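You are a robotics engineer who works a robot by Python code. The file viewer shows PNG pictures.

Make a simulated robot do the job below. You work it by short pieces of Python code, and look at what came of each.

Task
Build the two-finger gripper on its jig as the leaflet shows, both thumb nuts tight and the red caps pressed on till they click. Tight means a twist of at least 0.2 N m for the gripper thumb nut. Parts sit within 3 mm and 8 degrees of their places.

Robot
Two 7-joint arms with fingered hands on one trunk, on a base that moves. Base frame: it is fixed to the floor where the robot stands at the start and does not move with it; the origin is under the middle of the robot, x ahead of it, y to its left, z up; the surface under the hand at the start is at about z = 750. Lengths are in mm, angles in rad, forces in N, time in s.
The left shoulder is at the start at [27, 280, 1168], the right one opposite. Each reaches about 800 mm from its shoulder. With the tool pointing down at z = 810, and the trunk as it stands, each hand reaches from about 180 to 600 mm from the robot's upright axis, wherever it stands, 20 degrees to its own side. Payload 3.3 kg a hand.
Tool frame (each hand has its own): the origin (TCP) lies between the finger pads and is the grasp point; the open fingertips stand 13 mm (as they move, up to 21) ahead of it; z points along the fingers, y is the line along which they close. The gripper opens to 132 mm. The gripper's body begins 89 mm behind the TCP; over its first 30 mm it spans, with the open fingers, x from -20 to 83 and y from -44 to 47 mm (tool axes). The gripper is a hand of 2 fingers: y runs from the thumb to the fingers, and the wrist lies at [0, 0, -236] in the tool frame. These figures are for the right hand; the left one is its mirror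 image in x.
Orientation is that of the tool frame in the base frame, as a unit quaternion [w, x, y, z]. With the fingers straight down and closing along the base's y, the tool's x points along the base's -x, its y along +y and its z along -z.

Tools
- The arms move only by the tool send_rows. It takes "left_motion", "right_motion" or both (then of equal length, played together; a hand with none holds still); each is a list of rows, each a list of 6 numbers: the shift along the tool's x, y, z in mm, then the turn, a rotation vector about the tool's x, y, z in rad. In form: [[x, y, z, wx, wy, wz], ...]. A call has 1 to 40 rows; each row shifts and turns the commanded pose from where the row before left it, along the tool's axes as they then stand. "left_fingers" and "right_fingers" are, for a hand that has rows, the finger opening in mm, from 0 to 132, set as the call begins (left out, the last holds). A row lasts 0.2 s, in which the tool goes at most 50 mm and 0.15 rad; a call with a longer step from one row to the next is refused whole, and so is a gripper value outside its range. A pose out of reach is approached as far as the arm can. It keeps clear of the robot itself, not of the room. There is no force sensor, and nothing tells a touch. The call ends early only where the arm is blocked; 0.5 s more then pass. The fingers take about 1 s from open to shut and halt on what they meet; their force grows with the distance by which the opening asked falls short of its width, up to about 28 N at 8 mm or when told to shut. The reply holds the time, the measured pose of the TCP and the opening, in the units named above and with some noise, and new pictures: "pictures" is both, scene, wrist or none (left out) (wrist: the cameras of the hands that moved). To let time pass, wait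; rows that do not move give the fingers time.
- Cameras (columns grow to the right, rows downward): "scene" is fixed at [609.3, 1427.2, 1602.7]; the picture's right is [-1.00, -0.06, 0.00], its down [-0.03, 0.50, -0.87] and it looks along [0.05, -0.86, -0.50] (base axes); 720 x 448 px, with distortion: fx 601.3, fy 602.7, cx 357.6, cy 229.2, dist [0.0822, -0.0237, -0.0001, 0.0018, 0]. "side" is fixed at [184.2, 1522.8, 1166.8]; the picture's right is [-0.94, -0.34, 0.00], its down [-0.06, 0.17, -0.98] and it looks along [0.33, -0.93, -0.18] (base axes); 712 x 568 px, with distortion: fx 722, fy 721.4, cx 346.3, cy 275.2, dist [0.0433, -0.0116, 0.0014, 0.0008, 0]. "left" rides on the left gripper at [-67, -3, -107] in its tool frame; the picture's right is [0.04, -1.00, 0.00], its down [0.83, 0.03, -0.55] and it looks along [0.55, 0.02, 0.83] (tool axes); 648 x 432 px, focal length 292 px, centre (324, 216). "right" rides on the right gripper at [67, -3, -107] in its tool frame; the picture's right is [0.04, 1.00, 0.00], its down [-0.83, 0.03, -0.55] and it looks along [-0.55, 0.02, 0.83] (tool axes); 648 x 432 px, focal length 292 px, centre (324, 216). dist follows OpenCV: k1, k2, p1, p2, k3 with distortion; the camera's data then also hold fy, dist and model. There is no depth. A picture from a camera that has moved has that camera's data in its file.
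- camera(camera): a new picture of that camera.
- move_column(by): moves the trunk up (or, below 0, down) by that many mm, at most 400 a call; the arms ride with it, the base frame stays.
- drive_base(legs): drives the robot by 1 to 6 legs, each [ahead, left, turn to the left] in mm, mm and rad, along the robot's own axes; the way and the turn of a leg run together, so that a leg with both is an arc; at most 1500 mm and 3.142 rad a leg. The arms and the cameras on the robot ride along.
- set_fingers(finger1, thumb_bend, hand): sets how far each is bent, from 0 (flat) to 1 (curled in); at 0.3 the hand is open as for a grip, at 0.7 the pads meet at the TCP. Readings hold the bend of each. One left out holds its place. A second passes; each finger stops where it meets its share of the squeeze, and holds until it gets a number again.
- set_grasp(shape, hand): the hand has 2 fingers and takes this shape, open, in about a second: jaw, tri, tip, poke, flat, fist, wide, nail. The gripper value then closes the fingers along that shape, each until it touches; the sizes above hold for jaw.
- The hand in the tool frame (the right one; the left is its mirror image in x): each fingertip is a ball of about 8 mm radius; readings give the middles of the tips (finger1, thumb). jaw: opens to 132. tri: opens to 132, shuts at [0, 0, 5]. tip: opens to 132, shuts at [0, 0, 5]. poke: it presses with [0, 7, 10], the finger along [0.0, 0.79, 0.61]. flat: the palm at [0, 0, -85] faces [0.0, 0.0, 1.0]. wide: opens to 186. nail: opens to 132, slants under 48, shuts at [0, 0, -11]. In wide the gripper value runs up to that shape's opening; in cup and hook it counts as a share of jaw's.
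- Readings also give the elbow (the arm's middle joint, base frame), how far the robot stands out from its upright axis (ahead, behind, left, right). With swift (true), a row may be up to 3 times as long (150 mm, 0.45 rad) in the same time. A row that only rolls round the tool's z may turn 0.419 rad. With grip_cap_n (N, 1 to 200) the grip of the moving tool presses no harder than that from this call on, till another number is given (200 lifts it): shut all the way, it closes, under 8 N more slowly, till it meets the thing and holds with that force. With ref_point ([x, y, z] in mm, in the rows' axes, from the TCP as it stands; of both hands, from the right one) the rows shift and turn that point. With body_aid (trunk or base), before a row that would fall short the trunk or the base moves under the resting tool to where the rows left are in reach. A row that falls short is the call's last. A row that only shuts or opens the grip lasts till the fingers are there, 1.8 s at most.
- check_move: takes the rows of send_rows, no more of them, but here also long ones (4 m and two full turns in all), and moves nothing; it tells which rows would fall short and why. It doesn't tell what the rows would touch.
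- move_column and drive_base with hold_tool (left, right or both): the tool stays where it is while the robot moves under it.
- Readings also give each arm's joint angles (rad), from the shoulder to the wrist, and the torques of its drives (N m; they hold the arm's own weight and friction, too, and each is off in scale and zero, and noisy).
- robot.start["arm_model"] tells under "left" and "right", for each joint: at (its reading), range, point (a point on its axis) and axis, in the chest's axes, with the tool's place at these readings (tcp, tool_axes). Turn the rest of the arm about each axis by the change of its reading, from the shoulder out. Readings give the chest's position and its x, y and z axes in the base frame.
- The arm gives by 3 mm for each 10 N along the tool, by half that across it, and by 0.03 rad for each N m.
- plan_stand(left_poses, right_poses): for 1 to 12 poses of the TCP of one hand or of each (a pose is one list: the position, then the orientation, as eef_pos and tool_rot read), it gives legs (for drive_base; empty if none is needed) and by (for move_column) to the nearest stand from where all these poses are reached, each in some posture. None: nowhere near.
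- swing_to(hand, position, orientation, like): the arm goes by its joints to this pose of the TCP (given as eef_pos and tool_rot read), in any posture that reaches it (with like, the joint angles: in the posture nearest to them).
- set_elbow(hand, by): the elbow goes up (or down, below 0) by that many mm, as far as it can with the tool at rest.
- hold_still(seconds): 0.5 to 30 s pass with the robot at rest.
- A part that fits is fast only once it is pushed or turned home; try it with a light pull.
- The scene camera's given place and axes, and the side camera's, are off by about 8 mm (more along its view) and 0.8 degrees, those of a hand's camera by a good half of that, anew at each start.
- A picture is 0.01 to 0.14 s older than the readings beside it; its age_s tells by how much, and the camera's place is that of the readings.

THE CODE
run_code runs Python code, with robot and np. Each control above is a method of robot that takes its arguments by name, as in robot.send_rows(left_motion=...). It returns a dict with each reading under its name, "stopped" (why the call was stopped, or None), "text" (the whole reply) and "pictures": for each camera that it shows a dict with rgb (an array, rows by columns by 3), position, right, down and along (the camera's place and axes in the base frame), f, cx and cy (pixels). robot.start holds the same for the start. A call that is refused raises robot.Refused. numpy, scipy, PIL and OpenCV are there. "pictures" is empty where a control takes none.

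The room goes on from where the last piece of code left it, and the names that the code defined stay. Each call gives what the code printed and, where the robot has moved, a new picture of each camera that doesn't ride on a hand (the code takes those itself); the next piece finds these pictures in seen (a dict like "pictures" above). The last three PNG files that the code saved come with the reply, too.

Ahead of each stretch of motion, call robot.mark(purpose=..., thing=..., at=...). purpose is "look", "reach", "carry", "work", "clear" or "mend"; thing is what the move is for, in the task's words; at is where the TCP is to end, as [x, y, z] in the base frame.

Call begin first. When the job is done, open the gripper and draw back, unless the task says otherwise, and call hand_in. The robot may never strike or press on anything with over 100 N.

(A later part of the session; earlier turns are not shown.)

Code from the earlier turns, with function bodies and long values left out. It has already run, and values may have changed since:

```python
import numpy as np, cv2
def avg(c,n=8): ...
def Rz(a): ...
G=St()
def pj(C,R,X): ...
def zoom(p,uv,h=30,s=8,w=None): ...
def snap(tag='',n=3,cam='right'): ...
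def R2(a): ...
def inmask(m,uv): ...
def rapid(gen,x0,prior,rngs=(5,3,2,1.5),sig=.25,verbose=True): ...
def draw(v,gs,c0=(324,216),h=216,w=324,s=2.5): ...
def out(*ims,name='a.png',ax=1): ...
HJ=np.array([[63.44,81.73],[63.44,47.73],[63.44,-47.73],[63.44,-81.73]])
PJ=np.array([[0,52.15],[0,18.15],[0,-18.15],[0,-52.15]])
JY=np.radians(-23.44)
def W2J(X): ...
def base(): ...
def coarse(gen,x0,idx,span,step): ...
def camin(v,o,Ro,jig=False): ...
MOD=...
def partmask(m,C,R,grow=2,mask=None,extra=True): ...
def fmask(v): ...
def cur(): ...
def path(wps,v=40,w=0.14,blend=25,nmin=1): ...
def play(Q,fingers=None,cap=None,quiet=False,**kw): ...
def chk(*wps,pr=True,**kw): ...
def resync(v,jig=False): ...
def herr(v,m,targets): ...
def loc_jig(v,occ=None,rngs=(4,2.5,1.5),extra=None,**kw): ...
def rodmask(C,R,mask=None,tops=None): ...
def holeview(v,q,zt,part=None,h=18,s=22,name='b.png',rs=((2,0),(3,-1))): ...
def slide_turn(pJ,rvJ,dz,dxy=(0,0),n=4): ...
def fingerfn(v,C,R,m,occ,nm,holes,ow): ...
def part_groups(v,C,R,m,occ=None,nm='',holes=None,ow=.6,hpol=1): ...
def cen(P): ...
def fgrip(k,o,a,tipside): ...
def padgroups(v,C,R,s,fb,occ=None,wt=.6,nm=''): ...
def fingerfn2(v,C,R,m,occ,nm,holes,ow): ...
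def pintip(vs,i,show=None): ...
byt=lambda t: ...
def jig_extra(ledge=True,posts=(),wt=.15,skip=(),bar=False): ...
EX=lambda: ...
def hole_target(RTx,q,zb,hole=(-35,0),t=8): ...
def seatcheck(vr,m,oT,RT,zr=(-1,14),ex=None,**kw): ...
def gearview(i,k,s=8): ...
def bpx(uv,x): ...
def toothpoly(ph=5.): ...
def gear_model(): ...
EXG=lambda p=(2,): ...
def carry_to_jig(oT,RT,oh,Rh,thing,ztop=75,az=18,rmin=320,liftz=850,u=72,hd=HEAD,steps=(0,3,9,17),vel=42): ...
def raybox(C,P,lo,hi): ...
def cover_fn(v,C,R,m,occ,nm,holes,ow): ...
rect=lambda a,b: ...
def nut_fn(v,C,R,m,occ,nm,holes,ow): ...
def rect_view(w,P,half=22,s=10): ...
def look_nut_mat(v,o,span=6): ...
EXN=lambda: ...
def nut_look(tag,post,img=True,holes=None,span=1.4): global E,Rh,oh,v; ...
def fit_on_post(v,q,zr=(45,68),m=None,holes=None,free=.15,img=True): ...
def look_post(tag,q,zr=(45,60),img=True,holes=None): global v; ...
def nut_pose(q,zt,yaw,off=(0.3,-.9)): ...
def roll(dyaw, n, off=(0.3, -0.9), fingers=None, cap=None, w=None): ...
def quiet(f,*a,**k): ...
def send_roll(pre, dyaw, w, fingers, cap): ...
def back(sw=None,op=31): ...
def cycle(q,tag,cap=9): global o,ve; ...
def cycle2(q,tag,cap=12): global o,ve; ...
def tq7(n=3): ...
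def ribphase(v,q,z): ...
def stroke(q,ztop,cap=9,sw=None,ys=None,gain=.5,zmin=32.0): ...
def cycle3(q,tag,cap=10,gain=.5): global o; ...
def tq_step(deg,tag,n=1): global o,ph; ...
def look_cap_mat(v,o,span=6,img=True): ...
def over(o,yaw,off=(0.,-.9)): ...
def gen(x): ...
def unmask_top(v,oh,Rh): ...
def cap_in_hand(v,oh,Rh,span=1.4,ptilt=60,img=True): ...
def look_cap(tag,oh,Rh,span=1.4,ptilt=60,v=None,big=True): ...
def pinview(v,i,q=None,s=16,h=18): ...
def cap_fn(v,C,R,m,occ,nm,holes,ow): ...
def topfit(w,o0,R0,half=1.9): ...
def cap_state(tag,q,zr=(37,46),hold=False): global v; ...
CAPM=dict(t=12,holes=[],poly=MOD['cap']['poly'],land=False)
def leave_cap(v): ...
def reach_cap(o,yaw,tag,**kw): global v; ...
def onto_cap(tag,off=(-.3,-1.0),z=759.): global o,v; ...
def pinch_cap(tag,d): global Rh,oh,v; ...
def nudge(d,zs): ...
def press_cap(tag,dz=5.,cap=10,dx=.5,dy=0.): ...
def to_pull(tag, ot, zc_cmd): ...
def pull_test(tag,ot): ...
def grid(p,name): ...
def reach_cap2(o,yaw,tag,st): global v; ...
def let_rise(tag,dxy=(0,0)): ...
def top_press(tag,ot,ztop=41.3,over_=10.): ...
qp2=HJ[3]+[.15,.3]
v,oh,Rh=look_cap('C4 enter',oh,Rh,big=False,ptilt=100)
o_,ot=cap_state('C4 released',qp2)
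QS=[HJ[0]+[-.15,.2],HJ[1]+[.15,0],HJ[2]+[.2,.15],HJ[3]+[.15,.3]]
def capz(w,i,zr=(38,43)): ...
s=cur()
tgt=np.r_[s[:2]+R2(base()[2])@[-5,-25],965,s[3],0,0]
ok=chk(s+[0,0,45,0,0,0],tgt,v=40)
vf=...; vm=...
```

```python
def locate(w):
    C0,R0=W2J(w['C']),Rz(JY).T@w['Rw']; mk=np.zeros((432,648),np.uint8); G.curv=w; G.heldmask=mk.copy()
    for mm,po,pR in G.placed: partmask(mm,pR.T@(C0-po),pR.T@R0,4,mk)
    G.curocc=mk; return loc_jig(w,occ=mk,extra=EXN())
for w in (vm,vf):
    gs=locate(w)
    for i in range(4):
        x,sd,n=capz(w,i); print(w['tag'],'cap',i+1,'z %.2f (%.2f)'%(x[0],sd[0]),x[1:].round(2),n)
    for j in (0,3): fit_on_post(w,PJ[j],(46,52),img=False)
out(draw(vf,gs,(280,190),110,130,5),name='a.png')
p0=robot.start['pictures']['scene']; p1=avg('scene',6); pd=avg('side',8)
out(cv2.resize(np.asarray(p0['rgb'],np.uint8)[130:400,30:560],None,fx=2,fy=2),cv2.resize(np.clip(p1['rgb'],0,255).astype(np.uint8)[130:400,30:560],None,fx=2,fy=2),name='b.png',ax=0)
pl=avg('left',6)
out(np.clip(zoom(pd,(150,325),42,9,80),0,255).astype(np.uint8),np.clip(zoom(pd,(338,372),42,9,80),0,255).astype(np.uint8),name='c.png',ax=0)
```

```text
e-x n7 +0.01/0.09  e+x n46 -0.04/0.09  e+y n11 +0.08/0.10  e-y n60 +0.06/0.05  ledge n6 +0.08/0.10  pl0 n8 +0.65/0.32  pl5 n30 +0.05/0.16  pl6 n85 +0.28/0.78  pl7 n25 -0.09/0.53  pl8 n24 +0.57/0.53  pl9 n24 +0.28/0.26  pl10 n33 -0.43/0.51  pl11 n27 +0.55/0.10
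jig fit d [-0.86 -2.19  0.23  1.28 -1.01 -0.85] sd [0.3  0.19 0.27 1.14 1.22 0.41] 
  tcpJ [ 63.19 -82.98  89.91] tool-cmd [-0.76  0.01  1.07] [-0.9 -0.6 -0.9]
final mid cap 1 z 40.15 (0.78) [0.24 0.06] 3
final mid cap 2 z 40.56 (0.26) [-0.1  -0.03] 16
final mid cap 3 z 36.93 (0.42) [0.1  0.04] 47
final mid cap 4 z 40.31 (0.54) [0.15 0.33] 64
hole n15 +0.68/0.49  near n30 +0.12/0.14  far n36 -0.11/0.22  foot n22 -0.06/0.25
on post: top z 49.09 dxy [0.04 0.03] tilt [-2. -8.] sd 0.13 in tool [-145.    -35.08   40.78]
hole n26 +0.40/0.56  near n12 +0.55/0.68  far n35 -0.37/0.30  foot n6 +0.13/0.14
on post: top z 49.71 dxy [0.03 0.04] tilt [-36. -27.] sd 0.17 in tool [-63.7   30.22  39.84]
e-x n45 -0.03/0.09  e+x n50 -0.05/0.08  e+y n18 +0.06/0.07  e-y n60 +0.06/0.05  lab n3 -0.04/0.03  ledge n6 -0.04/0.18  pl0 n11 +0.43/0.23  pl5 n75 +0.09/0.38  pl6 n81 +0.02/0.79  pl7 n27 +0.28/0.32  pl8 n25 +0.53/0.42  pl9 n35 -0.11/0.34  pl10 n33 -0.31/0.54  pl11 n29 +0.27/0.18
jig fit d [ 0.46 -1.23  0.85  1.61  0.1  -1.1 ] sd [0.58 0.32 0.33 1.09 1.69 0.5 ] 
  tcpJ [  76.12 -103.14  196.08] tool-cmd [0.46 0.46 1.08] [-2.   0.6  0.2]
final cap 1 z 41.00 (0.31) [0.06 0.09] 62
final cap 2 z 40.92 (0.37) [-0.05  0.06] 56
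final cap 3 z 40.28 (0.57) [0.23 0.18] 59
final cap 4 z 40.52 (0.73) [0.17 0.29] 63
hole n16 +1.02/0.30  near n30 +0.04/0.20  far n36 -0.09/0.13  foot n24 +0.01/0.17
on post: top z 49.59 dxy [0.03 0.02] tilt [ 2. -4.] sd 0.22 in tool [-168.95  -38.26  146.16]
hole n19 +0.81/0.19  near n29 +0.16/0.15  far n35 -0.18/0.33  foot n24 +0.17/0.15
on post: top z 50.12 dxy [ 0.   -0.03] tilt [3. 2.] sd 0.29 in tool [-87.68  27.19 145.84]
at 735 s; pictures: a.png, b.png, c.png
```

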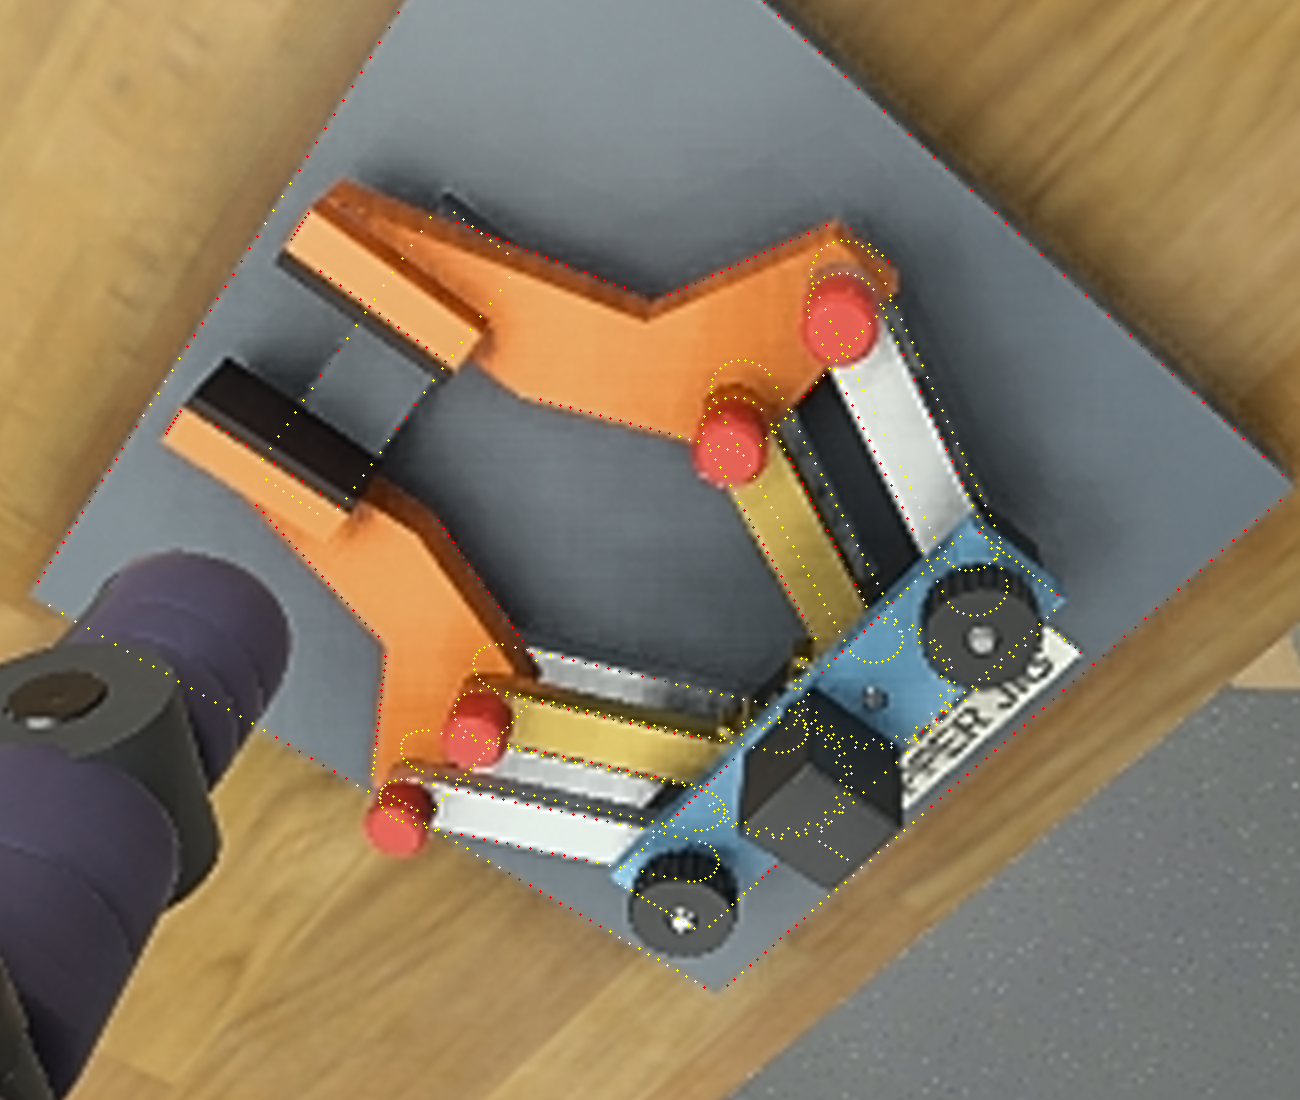

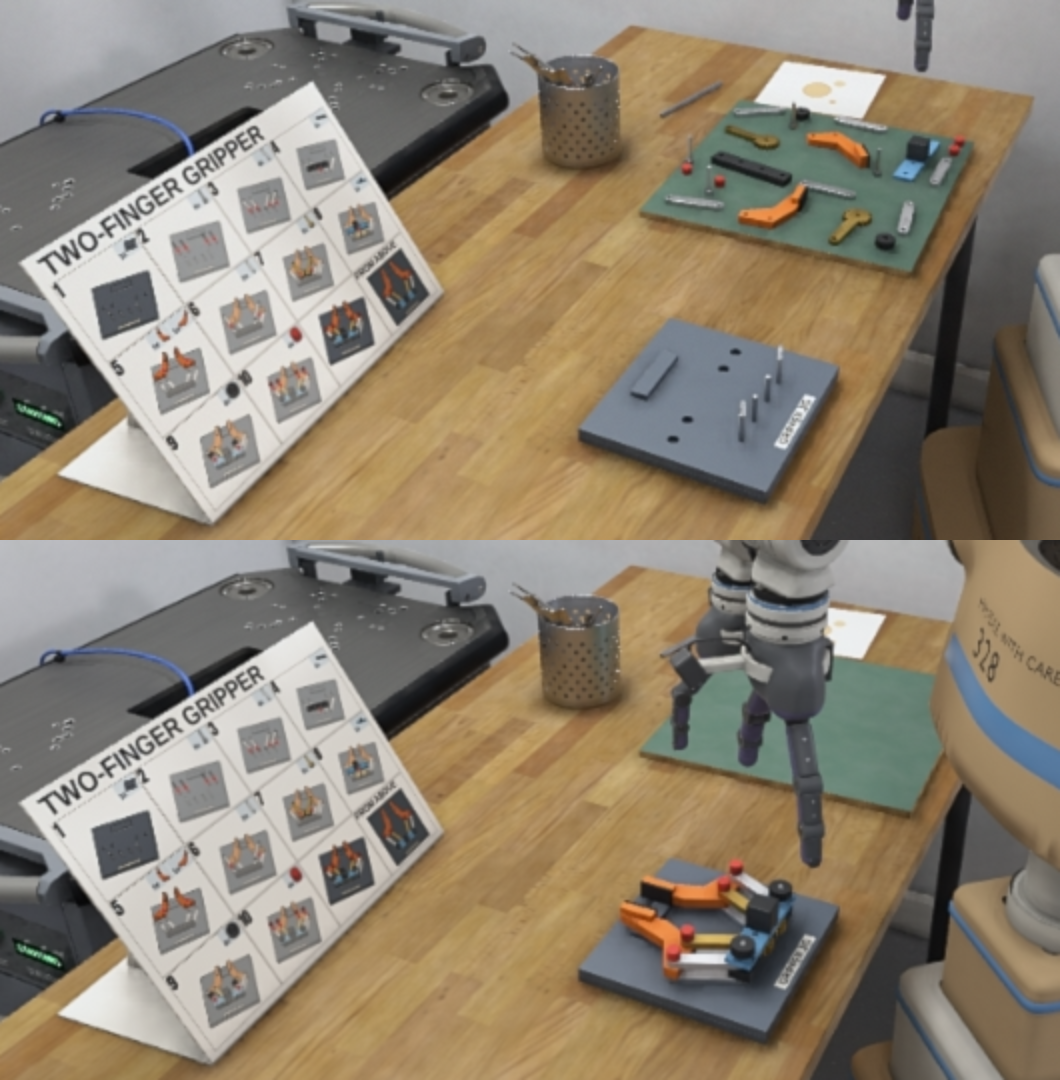

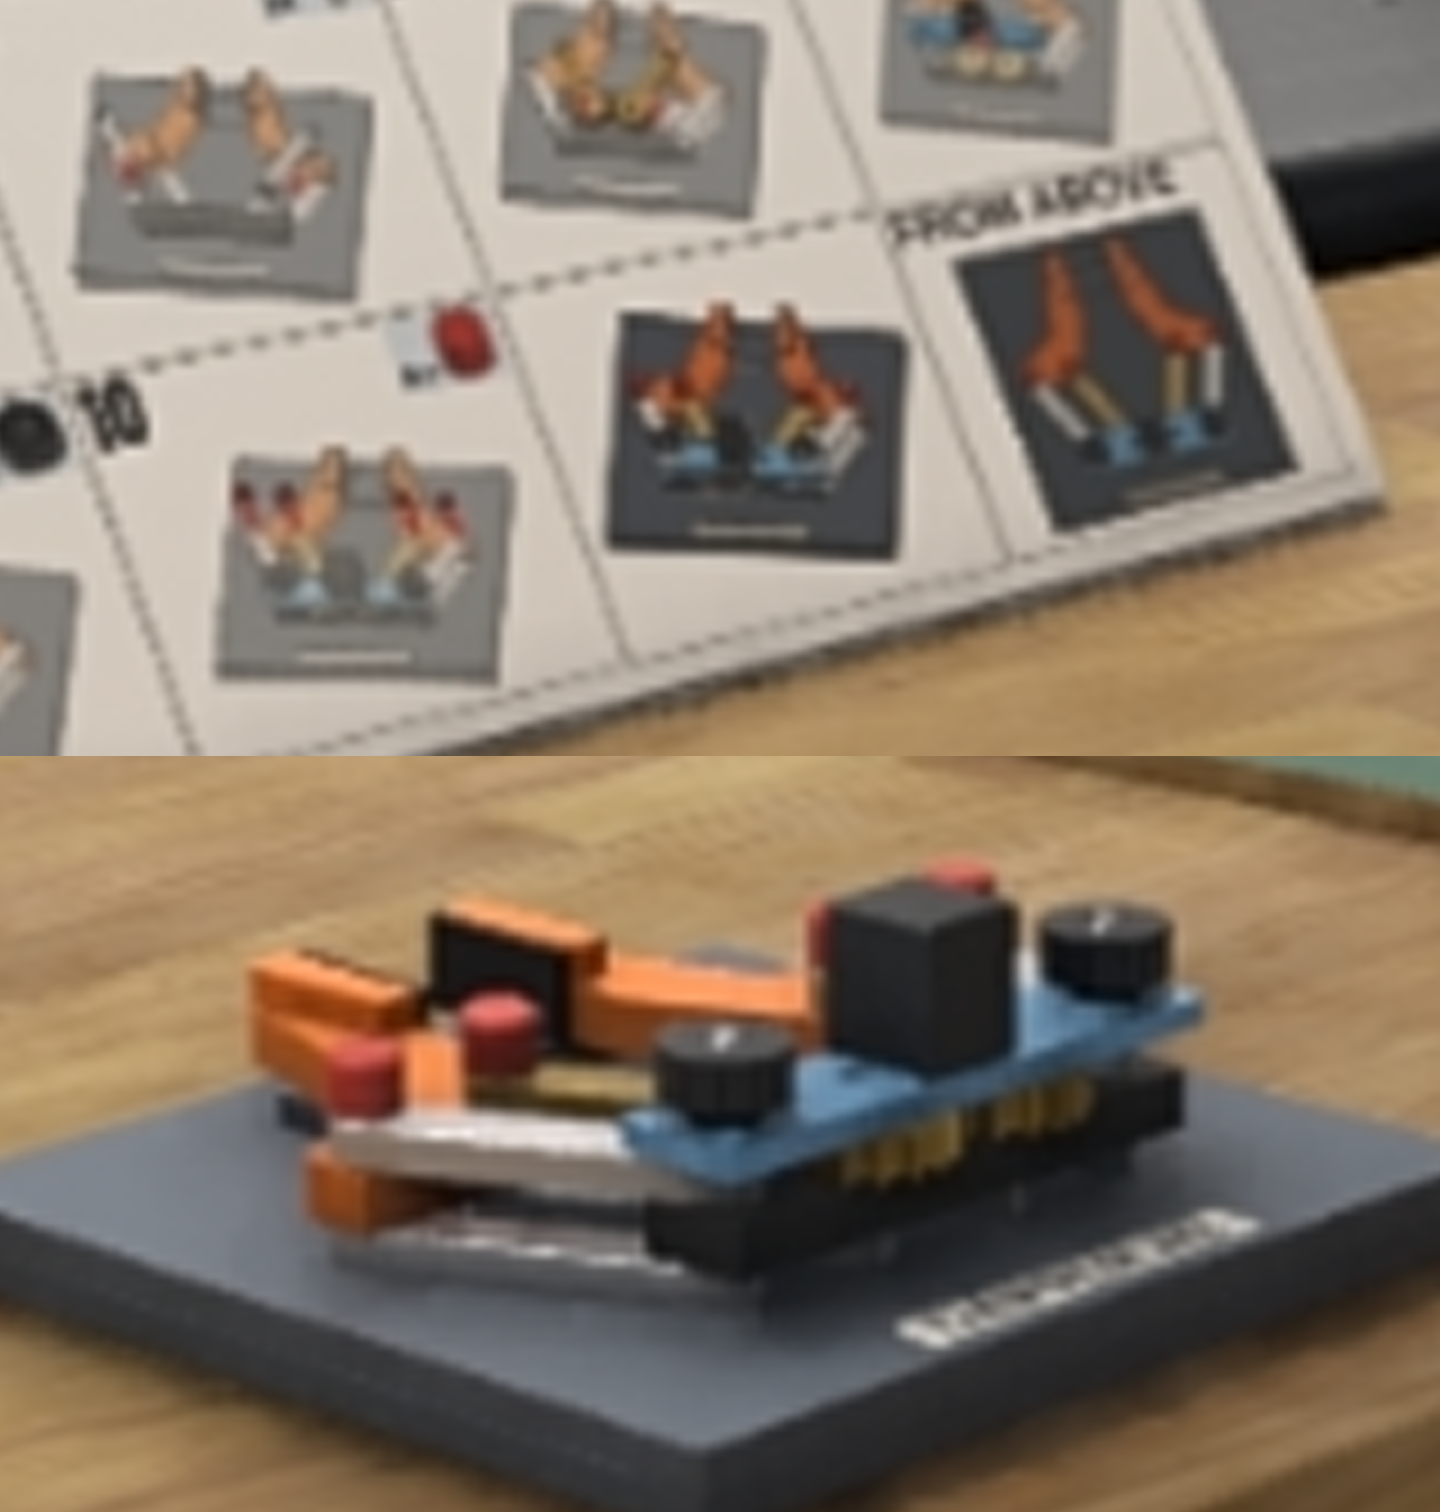

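Request:
hand_in()

```text
Handed in.
```

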